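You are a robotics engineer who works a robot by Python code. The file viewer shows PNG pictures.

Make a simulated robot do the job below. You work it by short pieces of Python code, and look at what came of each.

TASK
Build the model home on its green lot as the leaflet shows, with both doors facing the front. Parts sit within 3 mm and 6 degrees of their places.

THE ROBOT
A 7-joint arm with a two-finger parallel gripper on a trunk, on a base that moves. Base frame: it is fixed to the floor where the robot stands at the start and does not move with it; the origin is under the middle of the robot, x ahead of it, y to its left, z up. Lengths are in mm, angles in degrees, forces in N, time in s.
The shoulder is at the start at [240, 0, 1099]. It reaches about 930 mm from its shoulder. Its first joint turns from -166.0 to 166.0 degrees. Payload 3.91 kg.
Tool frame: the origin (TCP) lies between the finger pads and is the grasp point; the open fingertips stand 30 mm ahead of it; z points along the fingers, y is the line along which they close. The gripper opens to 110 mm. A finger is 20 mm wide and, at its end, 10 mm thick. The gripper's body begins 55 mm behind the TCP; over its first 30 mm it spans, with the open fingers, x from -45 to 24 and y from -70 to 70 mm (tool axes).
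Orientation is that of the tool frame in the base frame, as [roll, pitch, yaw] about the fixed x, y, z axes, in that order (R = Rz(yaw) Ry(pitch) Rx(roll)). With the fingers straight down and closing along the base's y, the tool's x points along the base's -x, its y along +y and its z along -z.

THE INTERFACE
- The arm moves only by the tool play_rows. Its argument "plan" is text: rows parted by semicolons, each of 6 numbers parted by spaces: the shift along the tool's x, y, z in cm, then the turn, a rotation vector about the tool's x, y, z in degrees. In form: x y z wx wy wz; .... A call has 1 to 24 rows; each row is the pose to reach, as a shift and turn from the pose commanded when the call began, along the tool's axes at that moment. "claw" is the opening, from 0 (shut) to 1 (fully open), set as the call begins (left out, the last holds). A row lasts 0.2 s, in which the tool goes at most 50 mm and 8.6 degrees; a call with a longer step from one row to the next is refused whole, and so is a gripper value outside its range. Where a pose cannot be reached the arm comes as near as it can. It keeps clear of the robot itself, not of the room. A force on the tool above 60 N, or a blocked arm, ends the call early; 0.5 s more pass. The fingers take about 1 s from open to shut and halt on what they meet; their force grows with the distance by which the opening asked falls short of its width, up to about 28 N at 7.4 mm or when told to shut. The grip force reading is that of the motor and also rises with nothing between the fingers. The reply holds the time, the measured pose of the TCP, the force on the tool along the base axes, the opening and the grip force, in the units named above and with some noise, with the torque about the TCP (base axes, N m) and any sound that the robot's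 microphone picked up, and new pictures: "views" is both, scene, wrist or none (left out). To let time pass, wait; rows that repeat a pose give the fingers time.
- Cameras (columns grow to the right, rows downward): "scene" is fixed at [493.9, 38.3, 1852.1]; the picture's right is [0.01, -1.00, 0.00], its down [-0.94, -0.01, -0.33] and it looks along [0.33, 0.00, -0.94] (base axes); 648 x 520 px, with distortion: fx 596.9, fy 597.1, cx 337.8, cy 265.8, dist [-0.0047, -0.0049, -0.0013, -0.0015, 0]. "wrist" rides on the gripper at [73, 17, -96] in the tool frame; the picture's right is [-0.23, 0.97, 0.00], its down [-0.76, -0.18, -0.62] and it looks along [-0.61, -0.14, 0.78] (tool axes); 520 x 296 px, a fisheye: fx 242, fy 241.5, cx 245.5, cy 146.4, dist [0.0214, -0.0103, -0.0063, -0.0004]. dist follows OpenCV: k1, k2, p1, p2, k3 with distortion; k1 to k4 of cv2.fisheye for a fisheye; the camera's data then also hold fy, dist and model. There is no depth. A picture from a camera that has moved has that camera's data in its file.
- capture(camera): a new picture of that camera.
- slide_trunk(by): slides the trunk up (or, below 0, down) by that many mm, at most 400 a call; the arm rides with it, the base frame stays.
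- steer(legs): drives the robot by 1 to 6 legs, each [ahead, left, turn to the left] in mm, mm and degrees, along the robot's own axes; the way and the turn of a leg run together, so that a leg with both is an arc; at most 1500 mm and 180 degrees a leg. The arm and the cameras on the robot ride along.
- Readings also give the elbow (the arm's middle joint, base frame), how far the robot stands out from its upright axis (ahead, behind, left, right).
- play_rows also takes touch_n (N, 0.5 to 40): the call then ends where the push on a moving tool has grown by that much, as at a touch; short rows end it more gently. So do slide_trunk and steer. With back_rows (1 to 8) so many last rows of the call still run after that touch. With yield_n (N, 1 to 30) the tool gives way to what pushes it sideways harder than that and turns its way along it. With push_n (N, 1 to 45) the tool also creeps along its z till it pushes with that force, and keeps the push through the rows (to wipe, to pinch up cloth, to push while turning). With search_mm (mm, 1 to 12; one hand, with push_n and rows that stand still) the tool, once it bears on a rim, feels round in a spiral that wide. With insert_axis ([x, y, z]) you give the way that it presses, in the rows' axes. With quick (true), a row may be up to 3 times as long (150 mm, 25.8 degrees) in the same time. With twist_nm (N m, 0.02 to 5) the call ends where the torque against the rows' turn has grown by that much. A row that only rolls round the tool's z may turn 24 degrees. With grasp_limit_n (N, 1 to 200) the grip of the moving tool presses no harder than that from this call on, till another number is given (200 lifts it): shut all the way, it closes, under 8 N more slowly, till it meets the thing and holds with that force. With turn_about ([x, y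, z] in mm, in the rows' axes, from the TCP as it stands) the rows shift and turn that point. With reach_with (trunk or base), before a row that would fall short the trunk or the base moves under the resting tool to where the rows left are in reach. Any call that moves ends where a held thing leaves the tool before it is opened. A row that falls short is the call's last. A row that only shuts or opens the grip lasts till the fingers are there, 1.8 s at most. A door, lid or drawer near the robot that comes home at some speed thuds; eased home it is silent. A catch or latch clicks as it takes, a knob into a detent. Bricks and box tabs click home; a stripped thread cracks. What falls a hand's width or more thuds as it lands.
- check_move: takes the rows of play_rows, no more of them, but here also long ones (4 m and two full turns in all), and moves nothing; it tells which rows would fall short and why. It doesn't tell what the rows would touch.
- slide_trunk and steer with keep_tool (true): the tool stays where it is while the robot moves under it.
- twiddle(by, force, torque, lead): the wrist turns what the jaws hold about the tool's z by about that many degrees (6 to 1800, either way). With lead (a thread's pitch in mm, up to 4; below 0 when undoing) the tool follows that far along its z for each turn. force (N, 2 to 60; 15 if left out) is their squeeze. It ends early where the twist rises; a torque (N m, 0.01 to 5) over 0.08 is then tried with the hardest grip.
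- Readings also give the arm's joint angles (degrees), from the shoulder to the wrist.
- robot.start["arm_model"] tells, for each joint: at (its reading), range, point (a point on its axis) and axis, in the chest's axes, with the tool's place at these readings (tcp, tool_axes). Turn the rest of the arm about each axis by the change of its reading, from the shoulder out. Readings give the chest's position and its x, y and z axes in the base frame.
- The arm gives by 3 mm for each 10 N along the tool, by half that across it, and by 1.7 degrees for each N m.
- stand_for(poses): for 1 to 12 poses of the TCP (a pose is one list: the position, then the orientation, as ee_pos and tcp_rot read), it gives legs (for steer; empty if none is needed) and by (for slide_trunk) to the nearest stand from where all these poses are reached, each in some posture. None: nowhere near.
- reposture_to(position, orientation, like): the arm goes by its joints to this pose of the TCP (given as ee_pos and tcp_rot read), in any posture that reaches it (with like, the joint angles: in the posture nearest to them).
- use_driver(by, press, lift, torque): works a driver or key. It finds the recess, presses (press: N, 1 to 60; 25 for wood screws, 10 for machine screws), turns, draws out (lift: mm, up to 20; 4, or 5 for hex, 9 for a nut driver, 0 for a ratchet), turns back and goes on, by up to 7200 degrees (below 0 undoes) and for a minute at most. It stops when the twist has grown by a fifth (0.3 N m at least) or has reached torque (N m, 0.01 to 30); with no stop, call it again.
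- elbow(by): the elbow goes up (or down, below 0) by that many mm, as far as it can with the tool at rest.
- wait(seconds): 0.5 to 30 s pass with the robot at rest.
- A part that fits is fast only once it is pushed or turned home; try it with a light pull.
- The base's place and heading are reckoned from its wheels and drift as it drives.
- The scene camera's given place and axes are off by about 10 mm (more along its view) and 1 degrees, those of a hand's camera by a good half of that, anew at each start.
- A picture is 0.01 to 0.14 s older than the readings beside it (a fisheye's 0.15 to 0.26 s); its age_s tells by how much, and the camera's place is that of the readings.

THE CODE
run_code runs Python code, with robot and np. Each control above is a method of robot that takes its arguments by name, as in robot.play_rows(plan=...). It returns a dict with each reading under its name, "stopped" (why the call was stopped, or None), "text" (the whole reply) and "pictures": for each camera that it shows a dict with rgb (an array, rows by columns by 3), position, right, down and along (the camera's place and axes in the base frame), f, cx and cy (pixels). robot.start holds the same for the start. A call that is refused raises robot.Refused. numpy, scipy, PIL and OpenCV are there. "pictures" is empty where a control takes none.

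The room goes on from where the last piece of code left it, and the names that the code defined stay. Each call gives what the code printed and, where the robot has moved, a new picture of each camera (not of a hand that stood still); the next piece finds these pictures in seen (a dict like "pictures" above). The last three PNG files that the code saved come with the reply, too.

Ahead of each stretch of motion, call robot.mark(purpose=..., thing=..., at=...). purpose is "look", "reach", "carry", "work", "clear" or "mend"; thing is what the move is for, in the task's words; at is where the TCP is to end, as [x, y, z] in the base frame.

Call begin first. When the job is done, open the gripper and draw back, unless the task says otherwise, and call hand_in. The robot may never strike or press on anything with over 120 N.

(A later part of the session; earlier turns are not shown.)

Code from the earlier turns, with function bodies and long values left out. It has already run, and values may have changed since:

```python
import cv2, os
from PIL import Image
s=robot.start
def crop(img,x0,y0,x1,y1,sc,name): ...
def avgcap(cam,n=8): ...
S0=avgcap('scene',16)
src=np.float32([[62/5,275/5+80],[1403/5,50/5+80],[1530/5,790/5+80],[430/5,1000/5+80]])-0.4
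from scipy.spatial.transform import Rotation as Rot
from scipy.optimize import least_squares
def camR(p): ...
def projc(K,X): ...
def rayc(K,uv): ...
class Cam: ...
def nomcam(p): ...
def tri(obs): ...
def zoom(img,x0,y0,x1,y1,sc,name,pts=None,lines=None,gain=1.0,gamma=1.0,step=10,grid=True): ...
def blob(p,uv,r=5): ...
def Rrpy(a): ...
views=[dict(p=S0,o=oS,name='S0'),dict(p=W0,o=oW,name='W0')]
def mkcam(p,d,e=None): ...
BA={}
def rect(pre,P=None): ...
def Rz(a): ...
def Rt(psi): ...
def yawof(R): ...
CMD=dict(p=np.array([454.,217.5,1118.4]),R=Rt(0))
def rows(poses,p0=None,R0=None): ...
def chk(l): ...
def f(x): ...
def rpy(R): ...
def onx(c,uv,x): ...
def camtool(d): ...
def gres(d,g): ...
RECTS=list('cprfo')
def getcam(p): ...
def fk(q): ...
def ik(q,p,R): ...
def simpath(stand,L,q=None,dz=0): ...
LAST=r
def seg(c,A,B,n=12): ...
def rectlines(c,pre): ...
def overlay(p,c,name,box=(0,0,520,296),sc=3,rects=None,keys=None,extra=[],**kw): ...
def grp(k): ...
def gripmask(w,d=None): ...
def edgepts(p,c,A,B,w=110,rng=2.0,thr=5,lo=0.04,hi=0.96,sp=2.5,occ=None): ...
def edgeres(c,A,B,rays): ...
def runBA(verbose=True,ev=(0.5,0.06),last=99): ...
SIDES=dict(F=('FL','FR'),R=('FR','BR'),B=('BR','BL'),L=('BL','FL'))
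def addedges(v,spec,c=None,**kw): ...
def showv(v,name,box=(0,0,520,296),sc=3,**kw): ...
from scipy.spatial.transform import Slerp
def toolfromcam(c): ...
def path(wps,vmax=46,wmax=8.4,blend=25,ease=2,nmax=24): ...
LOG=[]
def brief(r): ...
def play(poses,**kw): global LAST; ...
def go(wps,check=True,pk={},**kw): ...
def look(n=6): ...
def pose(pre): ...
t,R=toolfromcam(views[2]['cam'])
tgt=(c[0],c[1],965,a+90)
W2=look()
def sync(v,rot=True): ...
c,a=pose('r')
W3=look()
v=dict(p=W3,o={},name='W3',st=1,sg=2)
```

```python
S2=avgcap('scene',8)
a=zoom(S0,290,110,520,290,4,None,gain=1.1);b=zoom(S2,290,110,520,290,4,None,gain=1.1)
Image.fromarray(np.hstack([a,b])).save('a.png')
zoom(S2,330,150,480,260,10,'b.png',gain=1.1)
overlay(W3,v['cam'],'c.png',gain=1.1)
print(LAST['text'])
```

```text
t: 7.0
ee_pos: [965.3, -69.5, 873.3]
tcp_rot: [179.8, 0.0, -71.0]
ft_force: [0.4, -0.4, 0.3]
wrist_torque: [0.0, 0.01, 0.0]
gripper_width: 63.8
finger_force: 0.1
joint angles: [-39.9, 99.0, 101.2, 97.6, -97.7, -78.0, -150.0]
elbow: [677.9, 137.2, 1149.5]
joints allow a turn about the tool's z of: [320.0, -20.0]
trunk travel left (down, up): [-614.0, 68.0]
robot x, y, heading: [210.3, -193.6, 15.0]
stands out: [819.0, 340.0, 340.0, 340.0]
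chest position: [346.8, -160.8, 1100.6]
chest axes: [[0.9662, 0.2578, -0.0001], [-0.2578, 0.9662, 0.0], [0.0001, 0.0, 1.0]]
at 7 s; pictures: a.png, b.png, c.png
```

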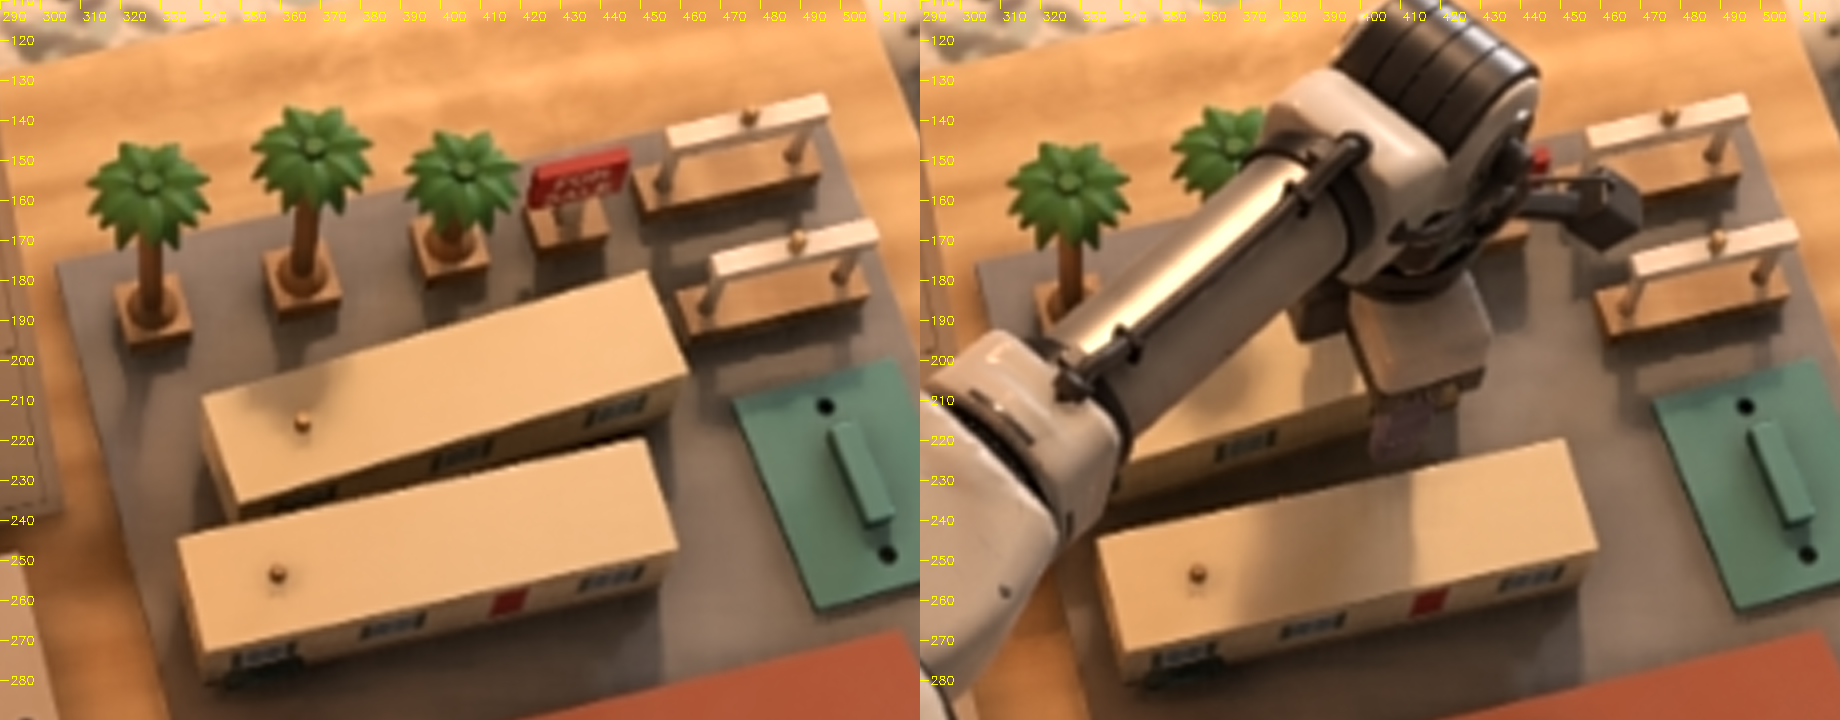

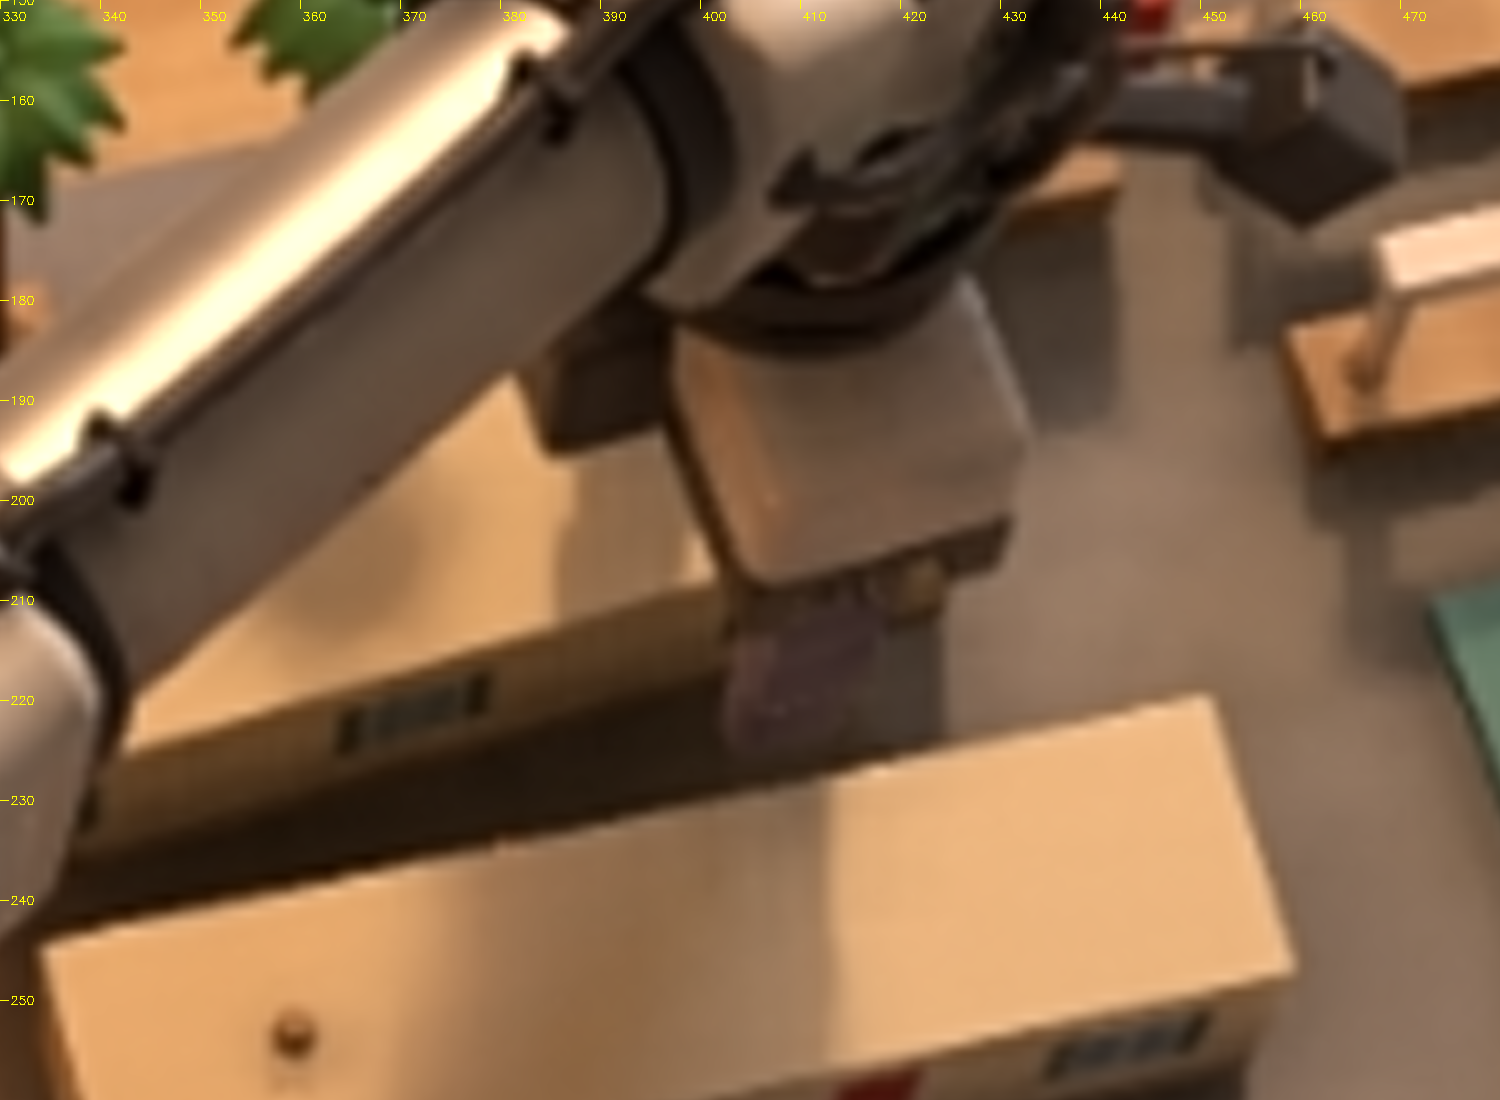

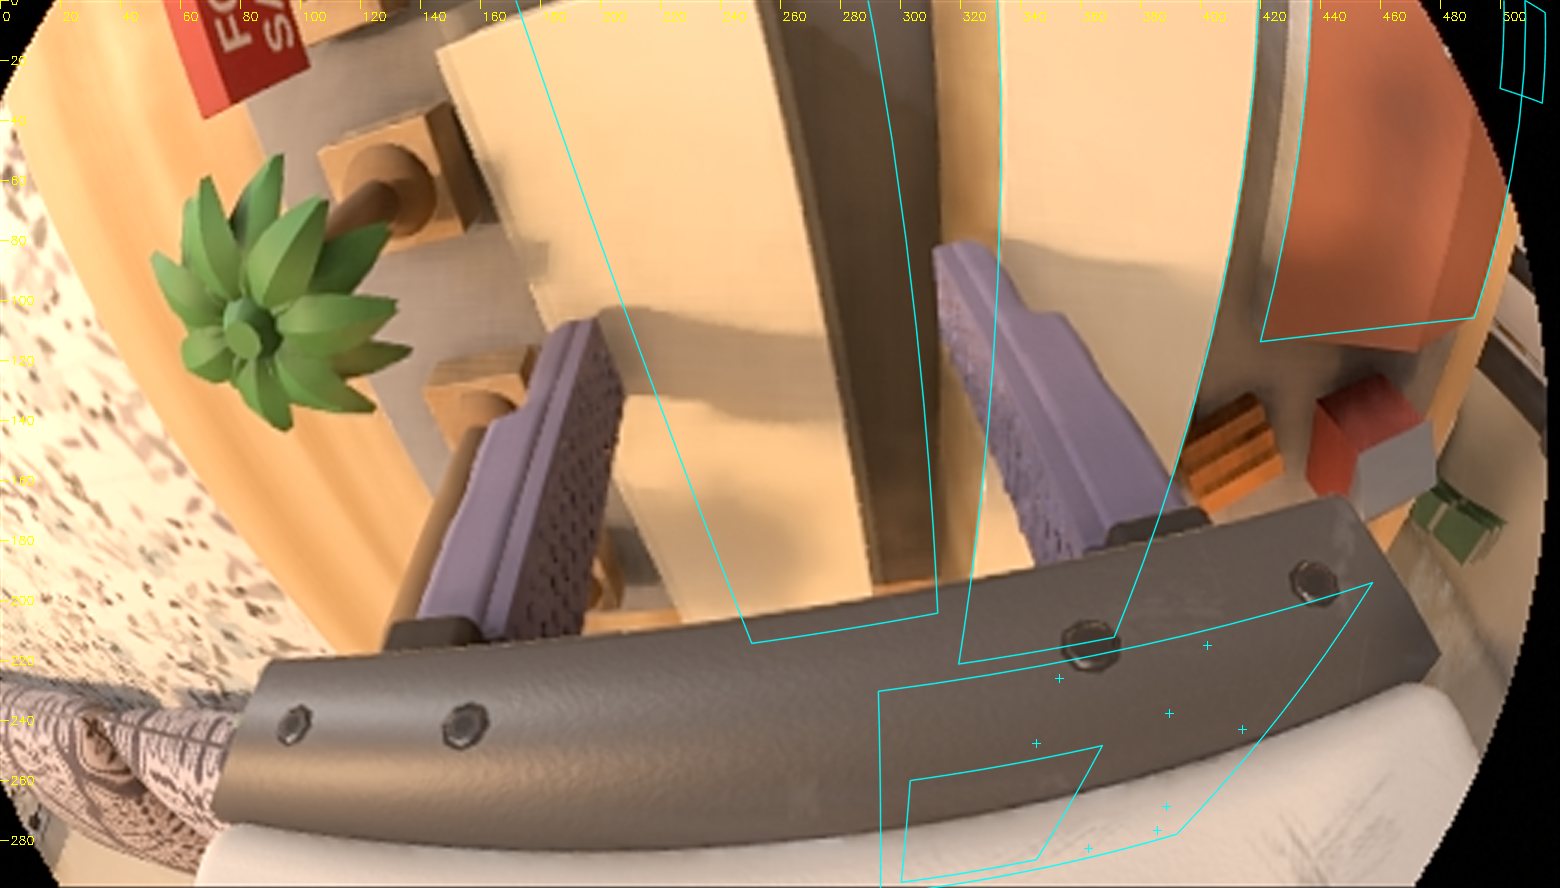

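```python
for k in list(v['e']):
    if k[0][0]=='r': del v['e'][k]
runBA(last=2)
for q in 'cprf': rect(q)
def T6(x): return Rz(x[5])@Rot.from_rotvec(np.radians([x[3],x[4],0])).as_matrix(),np.array(x[:3],float)
def tf(x,X): R,t=T6(x);return np.array(X,float)@R.T+t
def rsegs(L,W,z,sides='FRBL',cx=0,cy=0):
    # part frame: +x to the back, +y to the left; L along y, W along x
    C=dict(FL=(cx-W/2,cy+L/2,z),FR=(cx-W/2,cy-L/2,z),BR=(cx+W/2,cy-L/2,z),BL=(cx+W/2,cy+L/2,z))
    return [(C[SIDES[a][0]],C[SIDES[a][1]]) for a in sides]
def fitrigid(x,obs,sd=(20,20,.01,.01,.01,10),rngs=(4,2,1.5),pts=[],thr=5,show=None,**kw):
    x=np.array(x,float);x0=x.copy();sd=np.array(sd,float)
    for rng in rngs:
        E=[]
        for j,(p,c,segs) in enumerate(obs):
            for A,B in segs:
                u=edgepts(p,c,tf(x,A),tf(x,B),rng=rng,thr=thr)
                if len(u)>1: E.append((c,A,B,rayc(c.K,u),u,j))
        def res(y): return np.concatenate([edgeres(c,tf(y,A),tf(y,B),ry)/0.4 for c,A,B,ry,u,j in E]+[(c.proj(tf(y,X))[0]-uv)/0.2 for c,X,uv in pts])
        def rr(y): r=res(y);return np.r_[np.sign(r)*np.sqrt(np.log1p(r*r)),(y-x0)/sd]
        sol=least_squares(rr,x);x=sol.x
    print('fit',x,'sd',np.sqrt(np.diag(np.linalg.inv(sol.jac.T@sol.jac))),[(j,len(u),round(float(np.median(edgeres(c,tf(x,A),tf(x,B),ry))),2)) for c,A,B,ry,u,j in E])
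    if show:
        for j,(name,box,sc) in show.items():
            p,c,segs=obs[j];im=zoom(p,*box,sc,None,lines=[seg(c,tf(x,A),tf(x,B)) for A,B in segs],step=20,**kw)
            for e in E:
                if e[5]==j:
                    for q in e[4]: cv2.circle(im,(int(round((q[0]-box[0])*sc)),int(round((q[1]-box[1])*sc))),1,(0,0,255),-1)
            Image.fromarray(im).save(name)
    return x
FULL=(0,0,520,296)
CS=views[0]['cam']
c,a=pose('r');print(v['cam'].onz((145.5,17),c[2])[0]-BA['P']['rBR'])
c=c+v['cam'].onz((145.5,17),c[2])[0]-BA['P']['rBR']
xr=fitrigid([*c,0,0,a],[(W3,v['cam'],rsegs(220,56,0,'FRB')),(S2,CS,[((-28,60,0),(-28,-45,0))])],show={0:('a.png',FULL,3),1:('b.png',(290,110,520,290),5)})
```

```text
W2 e [-0.38  0.1   0.23  0.02  0.04 -0.01] {} {}
W3 e [ 0.51  0.12 -0.19  0.   -0.    0.  ] {} {}
ds [ 8.97  3.89 12.96  0.07 -0.22 -0.29] [2.85 3.52 1.9  0.18 0.15 0.12]
dw [-6.81  0.31  8.   -0.75 -0.    0.1 ] [0.21 0.56 0.98 0.08 0.08 0.08] grip rms 0.65 st [[-5.83  1.51  0.45]]
cube 834.8(1.3) eave 796.0(1.1) half 835.6(1.1) lot 801.3(1.2) ridge 813.2(2.4) tray 782.9(2.0)
c ctr [712.31 265.87 801.33] size 360.1 269.8 ang 15.24 15.24
p ctr [762.67 316.95 801.33] size 220.4 112.3 ang 15.25 15.25
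r ctr [964.24 -68.76 835.62] size 219.3 56.2 ang 18.9 18.9
f ctr [885.26 -59.83 835.62] size 219.6 56.3 ang 14.3 14.3
[ 3.21 46.57  0.  ]
fit [967.97 -22.68 835.62   0.     0.    19.07] sd [0.05 0.09 0.01 0.01 0.01 0.05] [(0, 43, -0.04), (0, 15, -0.02), (0, 27, -0.12), (1, 9, -0.39)]
at 7 s; pictures: a.png, b.png
```

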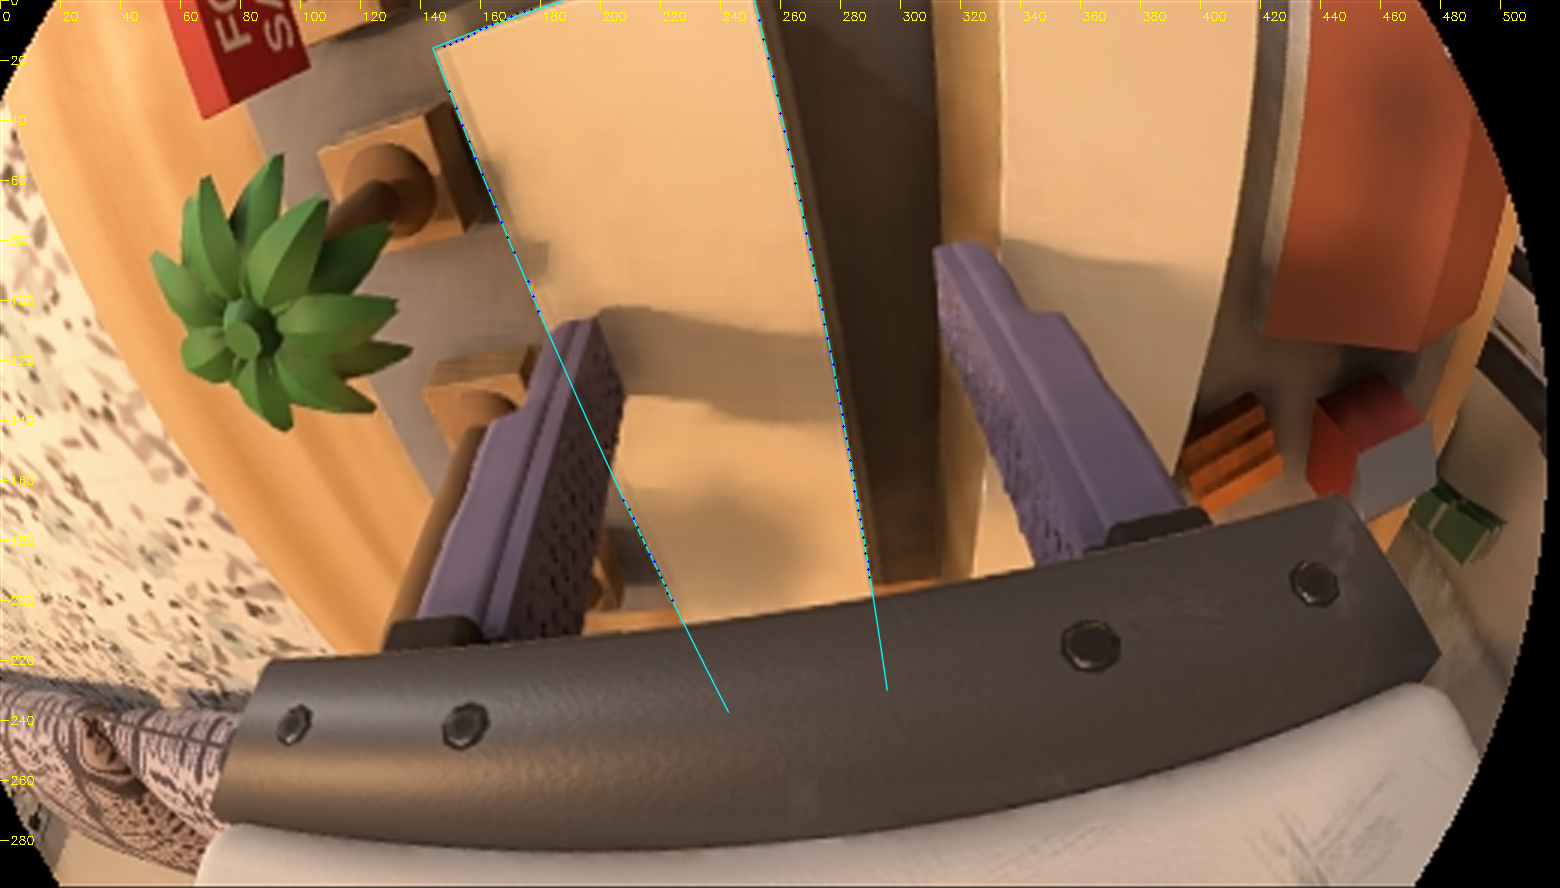

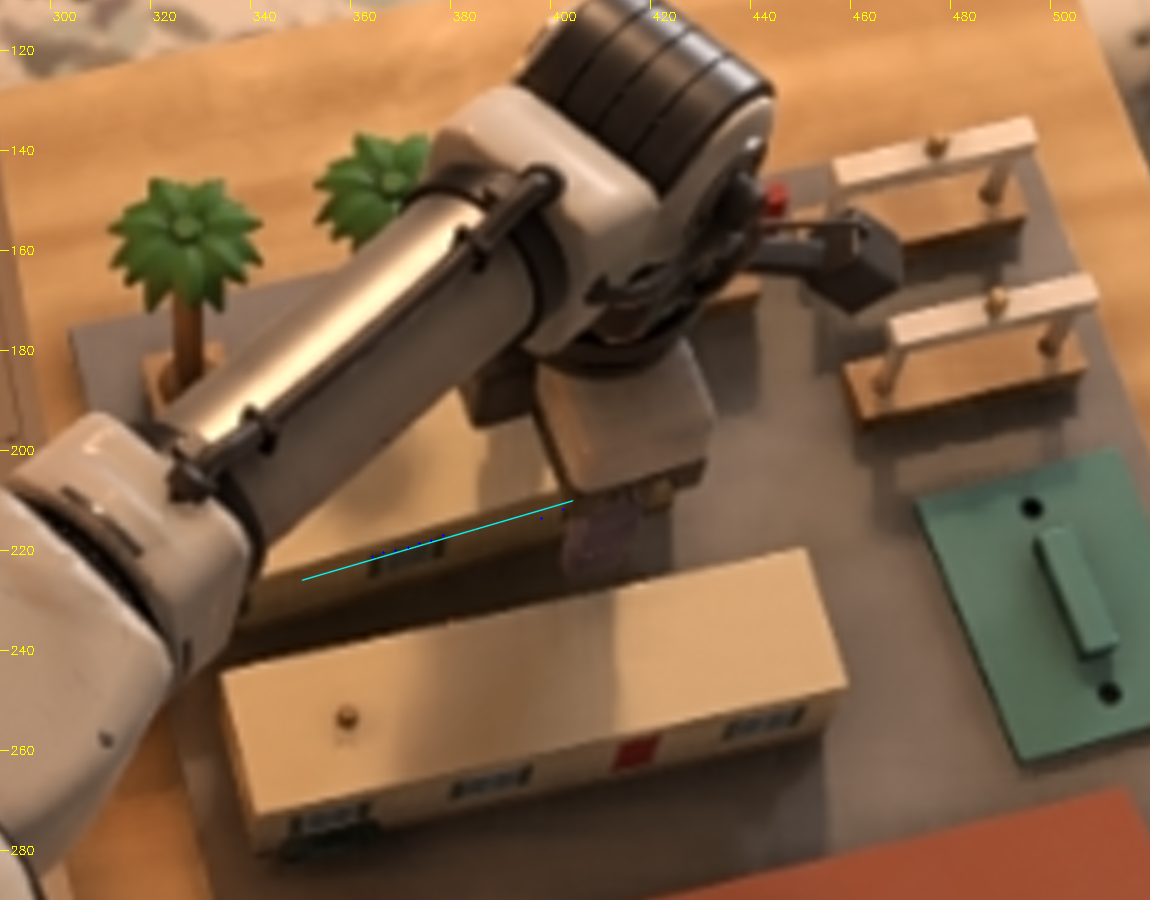

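```python
r=robot.wait(seconds=0.5);LAST=r;brief(r)
W3b=look();S3=avgcap('scene',6)
print(np.abs(S3['f32']-S2['f32']).max(),np.abs(W3b['f32']-W3['f32']).max())
zoom(W3b,*FULL,3,'a.png',step=20,lines=[seg(v['cam'],tf(xr,A),tf(xr,B)) for A,B in rsegs(220,56,0)])
zoom(S3,290,110,520,290,5,'b.png',step=20,lines=[seg(CS,tf(xr,A),tf(xr,B)) for A,B in rsegs(220,56,0)])
```

```text
t 7.8 ee [965.2, -69.4, 873.7] [179.8, 0.0, -71.0] F [-0.3, -0.1, 0.0] T [0.01, -0.01, 0.0] w 63.8 0.1 q [-40.0, 99.1, 101.2, 97.7, -97.7, -78.0, -150.0] elb [678.3, 138.0, 1151.0] stopped None
    mean force [-0.02, 0.29, 0.03]
cmd [964.66 -69.4  873.02] 108.97 ee [965.2, -69.4, 873.7] cam->tool [964.34 -69.48 873.87] 108.98 z [-0.003, 0.0007, -1.0]
25.708336 218.83333
at 8 s; pictures: scene, wrist, a.png, b.png
```

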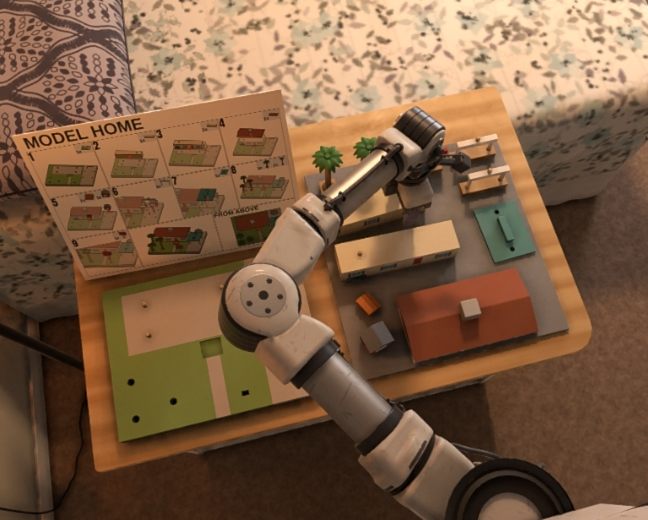

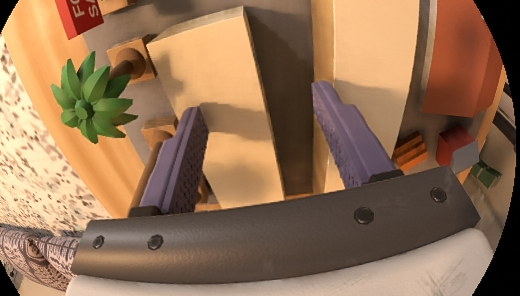

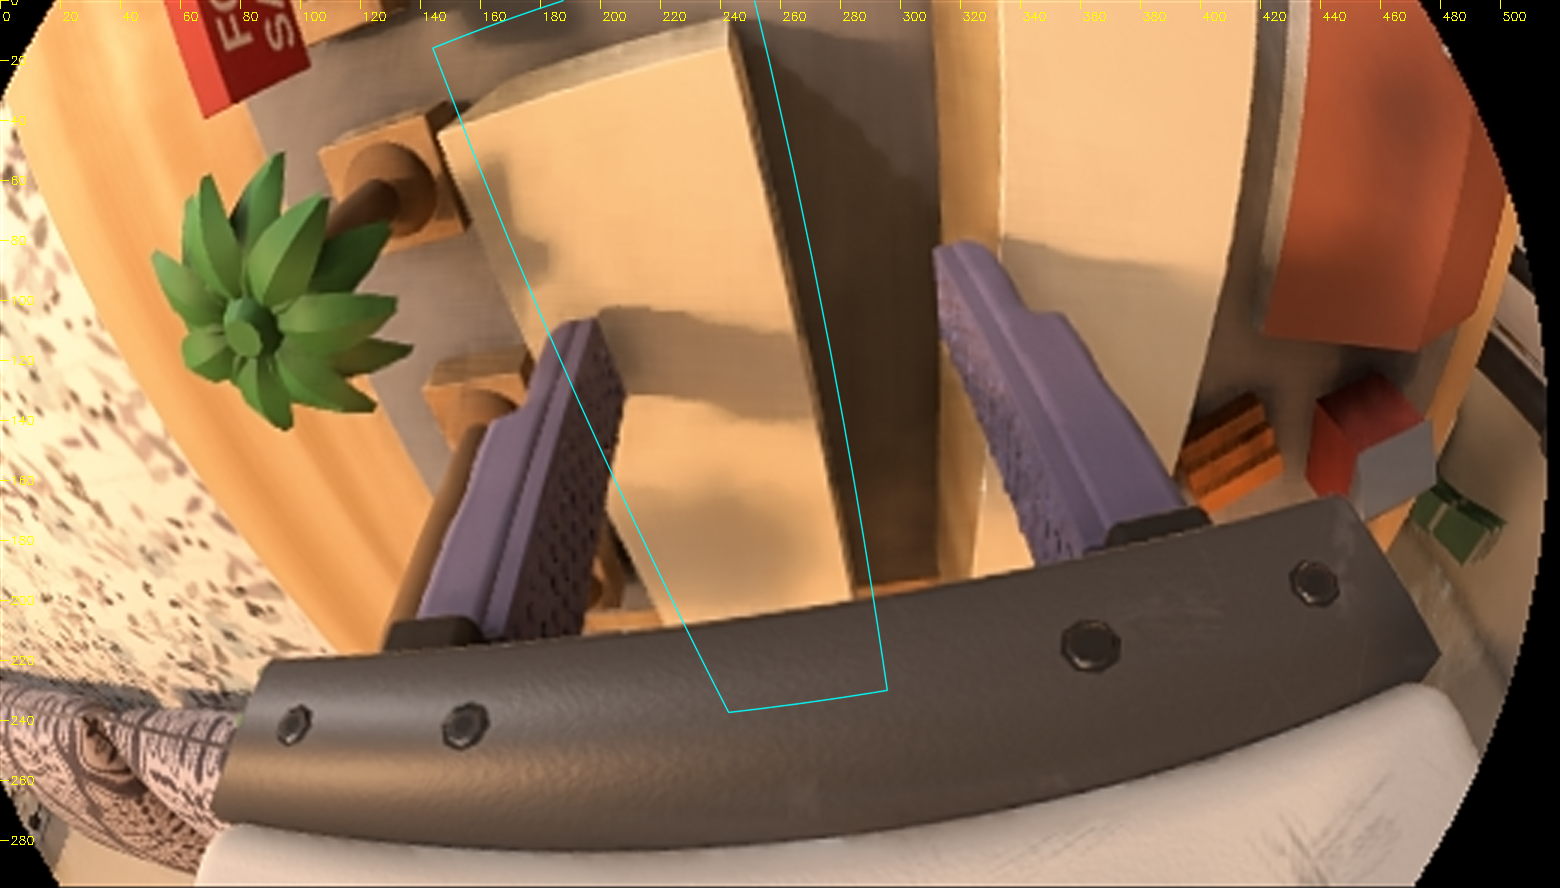

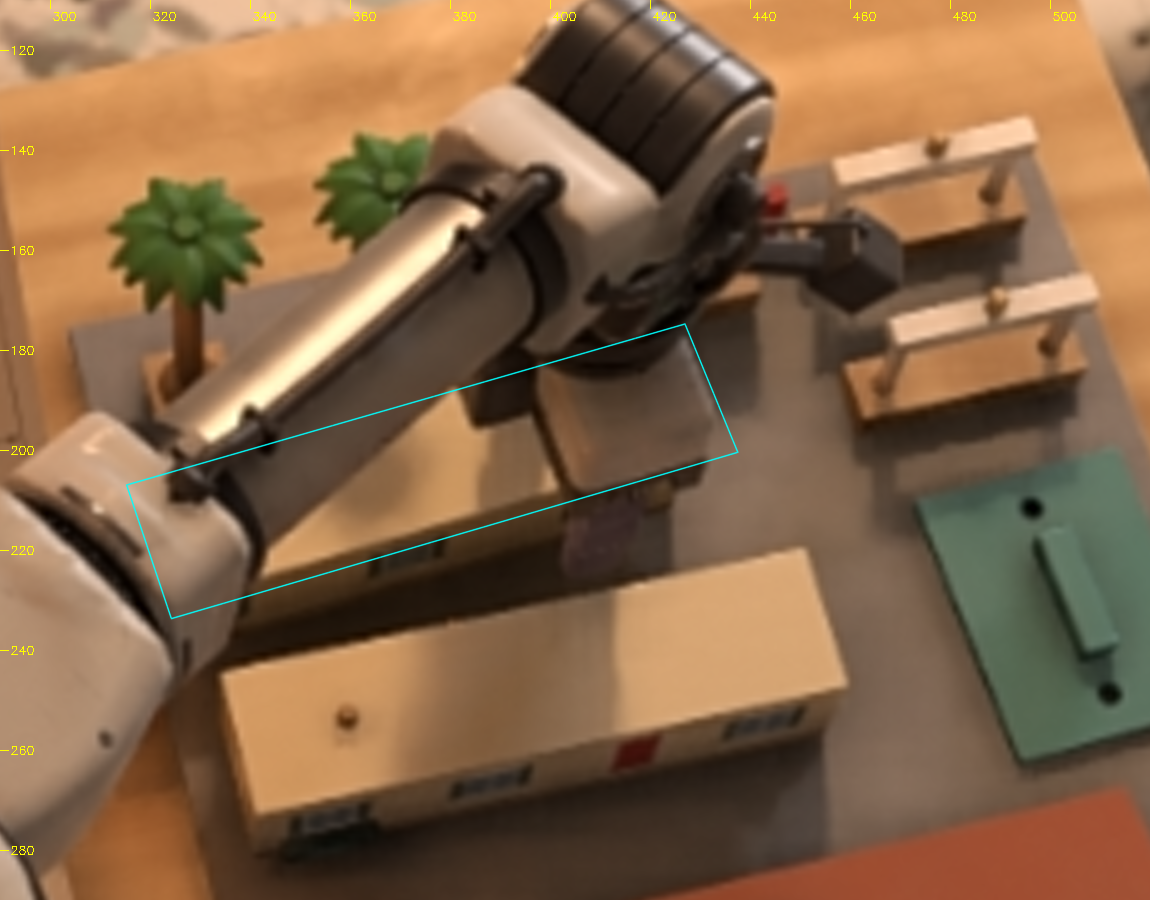

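```python
v['p']=W3b;v['e']={};addedges(v,dict(f='FBL',o='FB'),rng=2)
runBA(last=2);CS=views[0]['cam']
c=xr[:3]+v['cam'].onz((146,44),xr[2])[0]-tf(xr,(28,-110,0));c[2]=BA['Z']['half']
xr=fitrigid([*c,0,0,19],[(W3b,v['cam'],rsegs(220,56,0,'FRB')),(S3,CS,[((-28,60,0),(-28,-45,0))])])
zoom(W3b,40,25,165,155,10,'a.png',gain=1.2)
zoom(W2,108,5,190,90,14,'b.png',gain=1.2)
```

```text
W2 e [-0.36  0.1   0.25  0.02  0.04 -0.01] {} {}
W3 e [ 0.49  0.12 -0.21  0.01 -0.    0.  ] {} {}
ds [ 8.96  3.95 12.98  0.07 -0.22 -0.29] [2.85 3.52 1.9  0.18 0.15 0.12]
dw [-6.81  0.3   8.01 -0.76 -0.    0.1 ] [0.21 0.56 0.98 0.08 0.08 0.08] grip rms 0.65 st [[-5.82  1.53  0.44]]
cube 834.8(1.3) eave 796.0(1.1) half 835.6(1.1) lot 801.4(1.2) ridge 813.2(2.4) tray 782.9(2.0)
fit [968.48  -6.22 835.64   0.     0.    19.14] sd [0.06 0.04 0.01 0.01 0.01 0.05] [(0, 39, -0.12), (0, 41, 0.0), (0, 22, -0.33), (1, 22, 0.05)]
at 8 s; pictures: a.png, b.png
```

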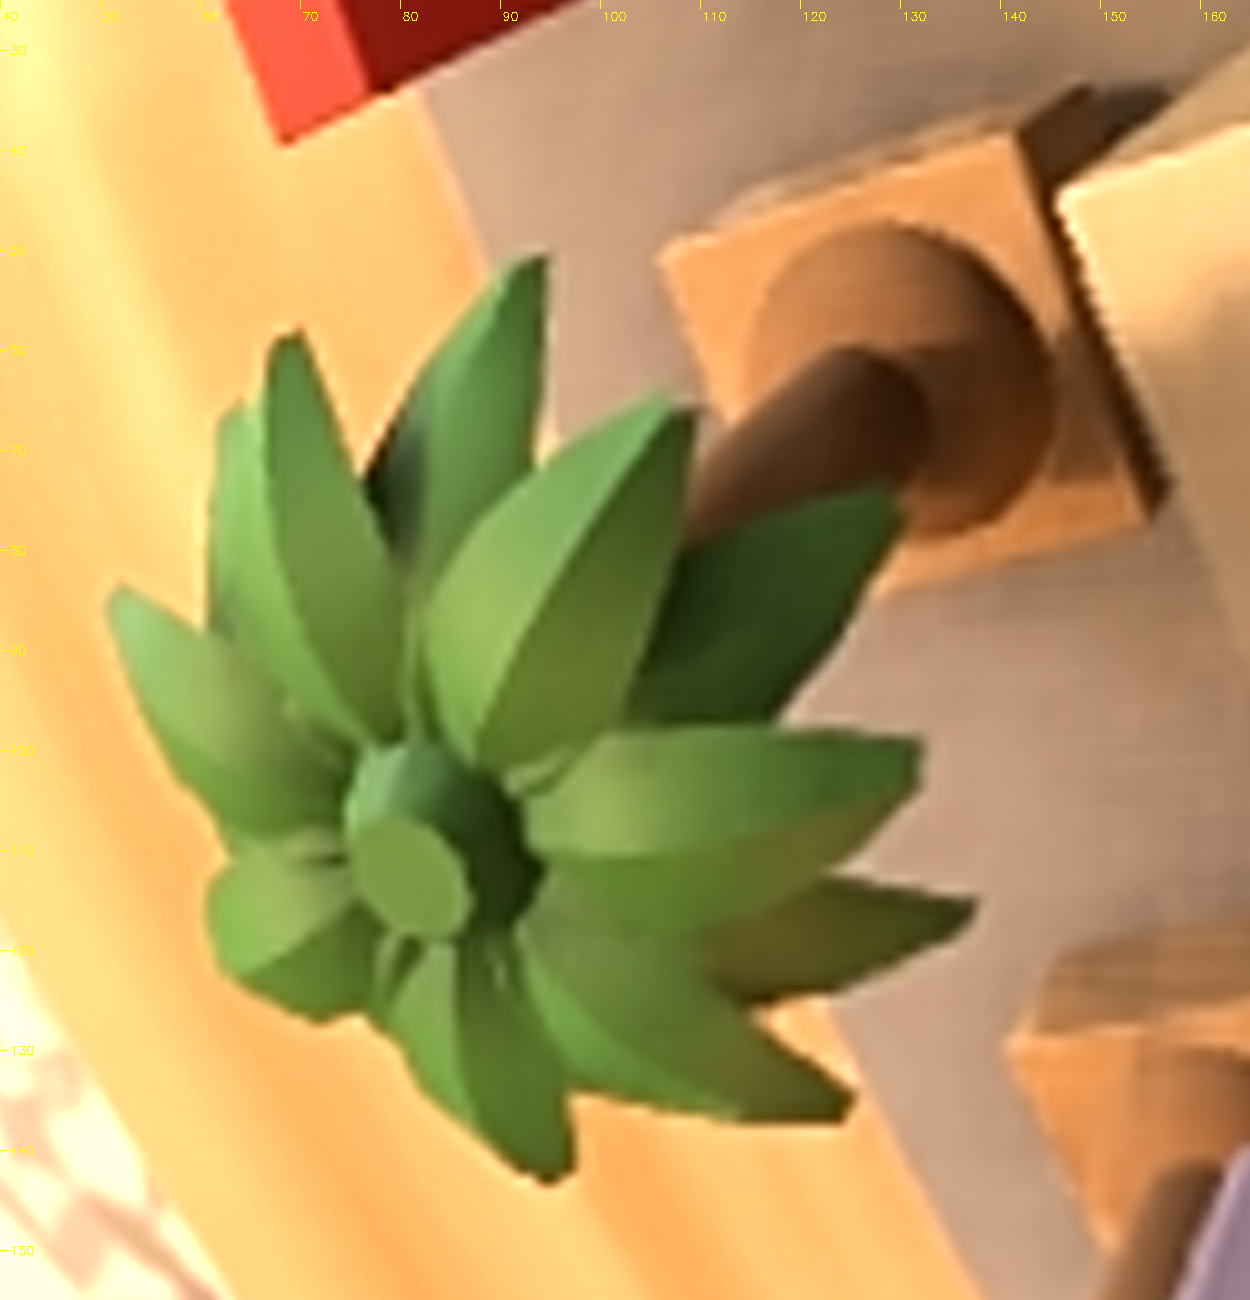

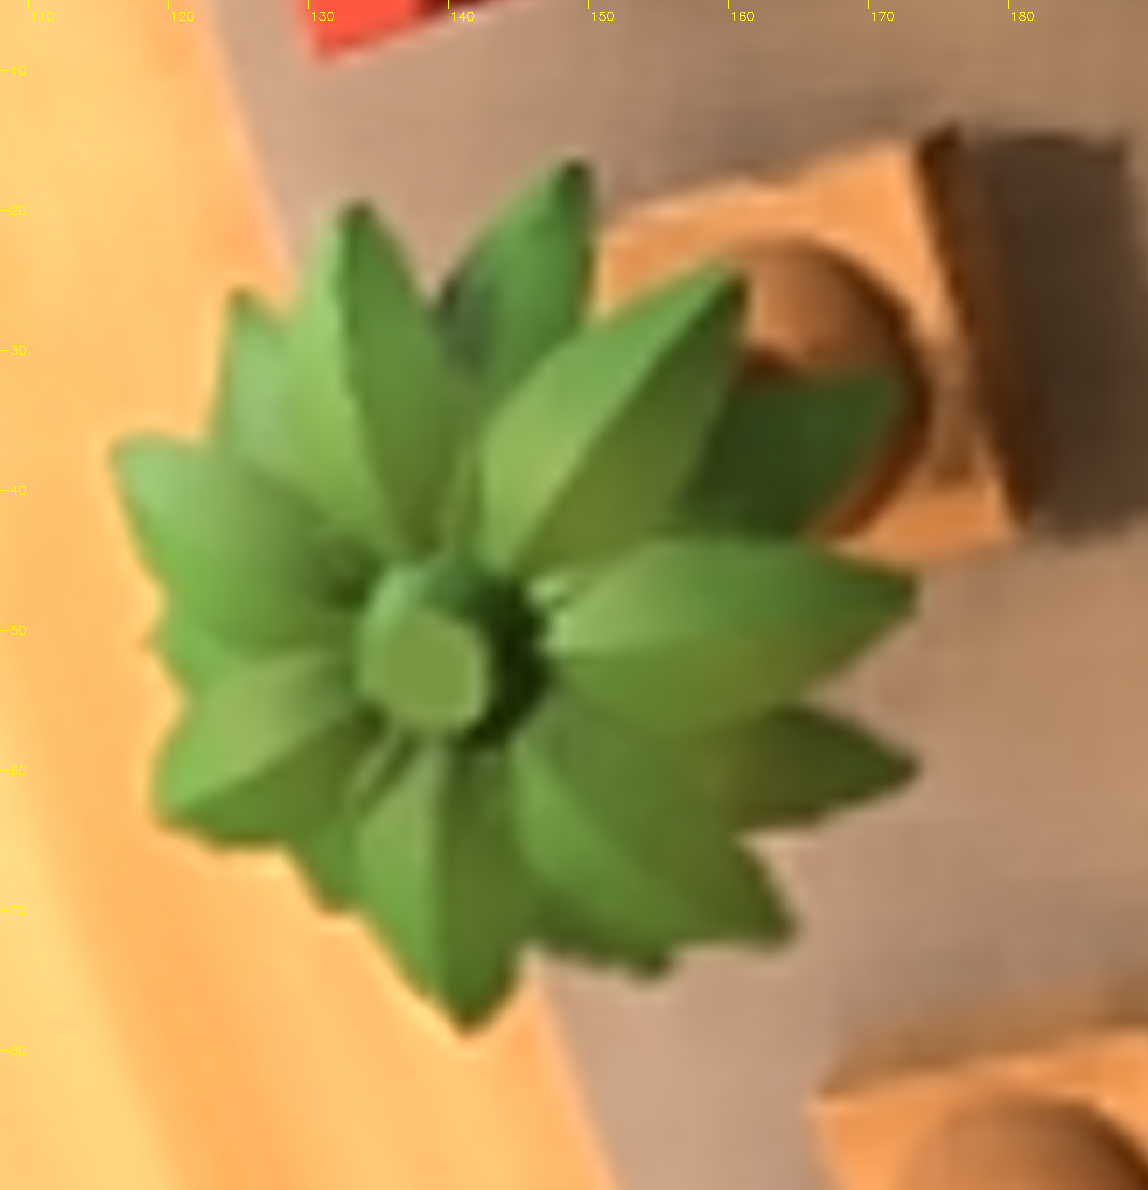

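```python
C2=views[3]['cam'];C3=views[4]['cam']
def T(name,*ob):
    X,e=tri([(c,np.array(u,float)) for c,u in ob]);print(name,X,e);return X
top=T('budtop',(C2,(138.2,53)),(C3,(81.2,112.8)),(CS,(405.8,152)))
for nme,a,b in [('up1',(160,23.7),(108,65)),('up2',(173.3,47.3),(132.3,101)),('up3',(133.5,19.3),(69,58)),('up4',(164.3,72),(125,136)),('up5',(141.5,78.8),(95,143.5)),('up6',(116,37),(51.5,84)),('lo1',(149,16.2),(94,50.3)),('lo2',(173.5,60),(137.8,116)),('lo3',(172,32),(130.5,74.5))]:
    X=T(nme,(C2,a),(C3,b));print('   r',np.linalg.norm((X-top)[:2]).round(1),'dz',(X-top)[2].round(1),'az',np.degrees(np.arctan2(*(X-top)[1::-1])).round())
T('holderFR',(C2,(173,14.8)),(C3,(141,38)),(CS,(412.3,175.5)))
T('holderFL',(C2,(180,43)),(C3,(155,77.3)),(CS,(396.6,179.2)))
T('signTL_B',(C2,(130.7,9.3)),(C3,(68.5,39.8)),(CS,(423.5,151.7)))
def circ(c,X,r,n=40): a=np.linspace(0,2*np.pi,n);return c.proj(np.array(X)+np.c_[r*np.cos(a),r*np.sin(a),0*a])
L=[circ(C3,top+[0,0,dz],r) for dz,r in[(0,4),(-7,6.5),(-69,12),(-62,5.5)]]
zoom(W3b,40,25,165,155,10,'a.png',gain=1.2,lines=L)
for t in((327,155.3),(368.3,146.3)):
    X=CS.onz(t,top[2]+50)[0];print(X,Rz(-xr[5])@(X-xr[:3]))
print(Rz(-xr[5])@(top-xr[:3]))
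ct=camtool(BA['dw'])
print(onx(ct,[(78,275),(472,228),(66,292),(492,254),(480,232)],22))
print(onx(ct,[(366,75.5),(386,97),(394,98),(404,111),(444,155)],9.6),onx(ct,[(449,156),(465,176),(428,161)],14))
```

```text
budtop [1059.45  -74.74  868.17] [array([ 0.1, -0.1]), array([0.7, 0. ]), array([ 0. , -0.2])]
up1 [1042.23  -97.73  859.23] [array([-0.1, -0.1]), array([0.2, 0.2])]
   r 28.7 dz -8.9 az -127.0
up2 [1031.37  -77.22  858.97] [array([-0.3, -0.2]), array([0.5, 0.4])]
   r 28.2 dz -9.2 az -175.0
up3 [1065.35 -102.83  860.42] [array([-0.2, -0.5]), array([0.4, 0.8])]
   r 28.7 dz -7.8 az -78.0
up4 [1040.02  -54.35  859.93] [array([-0.2, -0.1]), array([0.3, 0.2])]
   r 28.2 dz -8.2 az 134.0
up5 [1061.95  -48.07  861.79] [array([-0.3, -0.3]), array([0.5, 0.4])]
   r 26.8 dz -6.4 az 85.0
up6 [1083.71  -87.94  860.05] [array([-0.3, -0.6]), array([0.5, 0.8])]
   r 27.6 dz -8.1 az -29.0
lo1 [1054.9  -103.12  850.77] [array([-0.1, -0.3]), array([0.2, 0.4])]
   r 28.7 dz -17.4 az -99.0
lo2 [1033.61  -62.69  850.93] [array([-0.2, -0.1]), array([0.3, 0.2])]
   r 28.5 dz -17.2 az 155.0
lo3 [1034.61  -88.5   850.13] [array([-0.2, -0.2]), array([0.3, 0.3])]
   r 28.4 dz -18.0 az -151.0
holderFR [1048.44  -94.96  797.46] [array([-0.5,  0.3]), array([ 0.6, -0. ]), array([0.2, 0. ])]
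holderFL [1039.95  -63.75  797.57] [array([ 0.1, -0.1]), array([ 0.2, -0.1]), array([-0.1, -0.1])]
signTL_B [1071.94 -110.19  849.78] [array([ 0.3, -0.4]), array([0.7, 0.5]), array([ 0. , -0.3])]
[1019.52   69.    918.17] [72.88 54.33 82.53]
[1039.31   -3.13  918.17] [ 67.93 -20.3   82.53]
[ 63.48 -94.55  32.53]
[[ 22.   -50.15 -73.89]
 [ 22.    50.41 -74.14]
 [ 22.   -53.18 -80.04]
 [ 22.    52.88 -82.65]
 [ 22.    52.2  -76.04]]
[[  9.6   64.23  28.25]
 [  9.6   63.8    3.  ]
 [  9.6   67.32   1.07]
 [  9.6   66.34 -10.38]
 [  9.6   68.01 -40.16]] [[ 14.    65.39 -44.82]
 [ 14.    66.02 -54.47]
 [ 14.    55.99 -44.53]]
at 8 s; pictures: a.png
```

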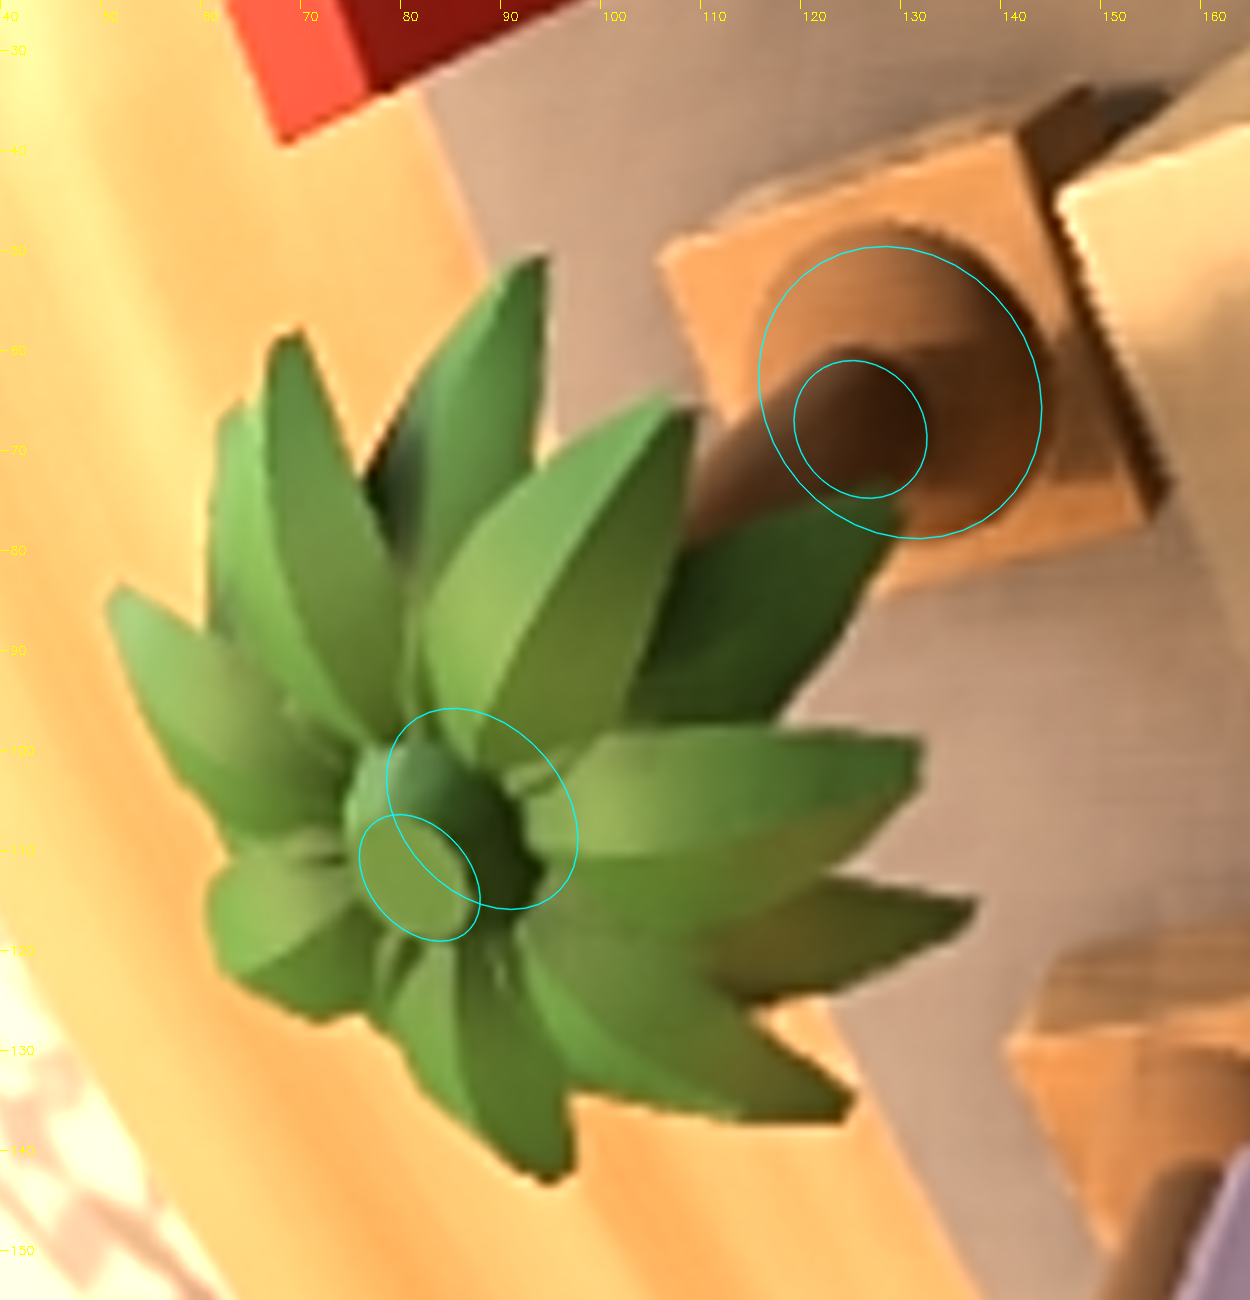

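```python
def boxpts(lo,hi,st=4):
    ax=[np.linspace(a,b,max(2,int(np.ceil((b-a)/st))+1)) for a,b in zip(lo,hi)];G=np.stack(np.meshgrid(*ax,indexing='ij'),-1).reshape(-1,3)
    return G[(np.isclose(G,lo)|np.isclose(G,hi)).any(1)]
def handpts(w):
    H=dict(rail=boxpts((-24,-53.5,-130),(24,53.5,-54.5),5),motor=boxpts((-46,-24,-130),(-24,24,-55),6),cam=boxpts((52,-12,-135),(100,40,-76),8),wrist=boxpts((-50,-50,-260),(50,50,-130),15))
    f=np.r_[boxpts((-10,w/2,2),(10,w/2+10,30),2.5),boxpts((-10,w/2,-44),(10,w/2+13.5,2)),boxpts((-14,w/2,-72),(14,w/2+15,-44))]
    H['f+']=f;H['f-']=f*[1,-1,1];return H
def obox(c,half,R): return ('b',np.array(c,float),np.array(half,float),Rz(R) if np.ndim(R)==0 else R)
def zbox(xy,W,L,z0,z1,a): return obox([xy[0],xy[1],(z0+z1)/2],[W/2,L/2,(z1-z0)/2],a)
def ocyl(xy,r,z0,z1): return ('c',np.array([xy[0],xy[1],(z0+z1)/2]),r,(z1-z0)/2)
def sdist(o,X):
    if o[0]=='b': q=np.abs((X-o[1])@o[3])-o[2]
    else: d=X-o[1];q=np.c_[np.hypot(d[:,0],d[:,1])-o[2],np.abs(d[:,2])-o[3]]
    return np.linalg.norm(np.maximum(q,0),axis=1)+np.minimum(q.max(1),0)
def clearance(poses,w,held=None,skip=(),lim_=15,sub=3):
    H=handpts(w)
    if held is not None: H['held']=held
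    out={};prev=(CMD['p'],CMD['R'])
    for i,(p,R) in enumerate(poses):
        sl=Slerp([0,1],Rot.from_matrix([prev[1],R]))
        for a in np.linspace(0,1,sub+1)[1:]:
            pp=prev[0]+(np.array(p)-prev[0])*a;RR=sl(a).as_matrix()
            for h,X in H.items():
                Y=X@RR.T+pp
                for k,o in OB.items():
                    if k in skip: continue
                    d=sdist(o,Y).min()
                    if d<lim_ and d<out.get((h,k),(99,))[0]: out[h,k]=(round(float(d),1),i)
        prev=(np.array(p),R)
    print(len(poses),'rows;',out)
OB={}
LC,LA=pose('c');ZL=LC[2];ZT=BA['Z']['tray']
def lot(v_,u_,z=0): return LC+Rz(LA)@np.array([v_,u_,z],float)   # v to the back, u to the left
def tolot(X): return (np.array(X)-LC)@Rz(LA)
OB['lot']=zbox(LC,270,360,780,ZL,LA);OB['table']=zbox((880,50),600,900,700,ZT,LA)
bl,br=CS.onz(src[[3,2]],782);z=least_squares(lambda x:np.diff(CS.onz(src[[0,1]],x[0]),axis=0)[0]-(br-bl),[1000]).x[0];tl,tr=CS.onz(src[[0,1]],z)
e1=(br-bl);e2=(tl-bl+tr-br)/2;e3=np.cross(e1,e2);RL=np.stack([e/np.linalg.norm(e) for e in(e1,e2,e3)],1)
OB['leaflet']=obox((bl+br+tl+tr)/4,[np.linalg.norm(e1)/2+2,np.linalg.norm(e2)/2+2,3],RL);print(tolot([bl,br,tl,tr]))
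PALM={1:CS.onz((327,155.3),918.2)[0],2:CS.onz((368.3,146.3),918.2)[0],3:top}
for k,X in PALM.items(): OB['crown%d'%k]=ocyl(X,28.7,X[2]-19,X[2]);OB['trunk%d'%k]=ocyl(X,6,ZT,X[2]);OB['hold%d'%k]=zbox(X,32,32,ZT,798,LA)
cf,af=pose('f');OB['front']=zbox(cf,56,220,ZT,cf[2],af);OB['frontpeg']=ocyl(cf+Rz(af)@[0,68,0],4,cf[2],cf[2]+10)
co,ao=pose('o');OB['roof']=zbox(co,125,232,ZT,814,ao);OB['cube']=zbox(co,30,30,ZT,835,ao)
OB['rear']=zbox(xr,56,220,ZT,xr[2],xr[5])
OB['sign']=zbox(CS.onz((435,150.5),850)[0],10,46,ZT,850,LA)
for k,u in (('frameB',(477,140.3)),('frameF',(488.7,171.8))): OB[k]=zbox(CS.onz(u,845)[0],12,82,ZT,855,LA)
OB['shed']=zbox(CS.onz((376,335),825)[0],38,44,ZT,830,LA+18);OB['steps']=zbox(CS.onz((368,303),800)[0],33,27,ZT,807,LA+27)
def rel(v_,u_,z): return tf(xr,(v_,u_,0))*[1,1,0]+[0,0,z]
for u_ in(10,20,30): print(u_,sdist(OB['front'],tf(xr,[(-28,u_,-5)])))
wq=83;v0=-11.3;ps=xr[5]+90
P1=path([(*rel(-22,8,873.5),ps),(*rel(v0,21,872),ps)],vmax=25);clearance(P1,wq)
clearance(P1+[(rel(v0,21,854.5),Rt(ps))],wq)
```

```text
[[ 173.31  211.39  -19.35]
 [ 158.08 -205.27  -19.35]
 [ 324.2   204.65  241.76]
 [ 305.94 -211.88  241.76]]
10 [37.12]
20 [36.27]
30 [35.43]
6 rows; {('rail', 'crown2'): (8.6, 5), ('f+', 'front'): (6.4, 5), ('f-', 'crown2'): (5.0, 3), ('f-', 'crown3'): (14.8, 0), ('f-', 'rear'): (6.6, 5), ('rail', 'crown1'): (9.0, 5), ('f-', 'crown1'): (5.1, 5)}
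7 rows; {('rail', 'crown2'): (2.3, 6), ('f+', 'front'): (0.7, 6), ('f-', 'crown2'): (5.0, 3), ('f-', 'crown3'): (14.8, 0), ('f-', 'rear'): (2.2, 6), ('rail', 'crown1'): (3.4, 6), ('f-', 'crown1'): (5.1, 6)}
at 8 s; pictures: none, as the robot has not moved
```

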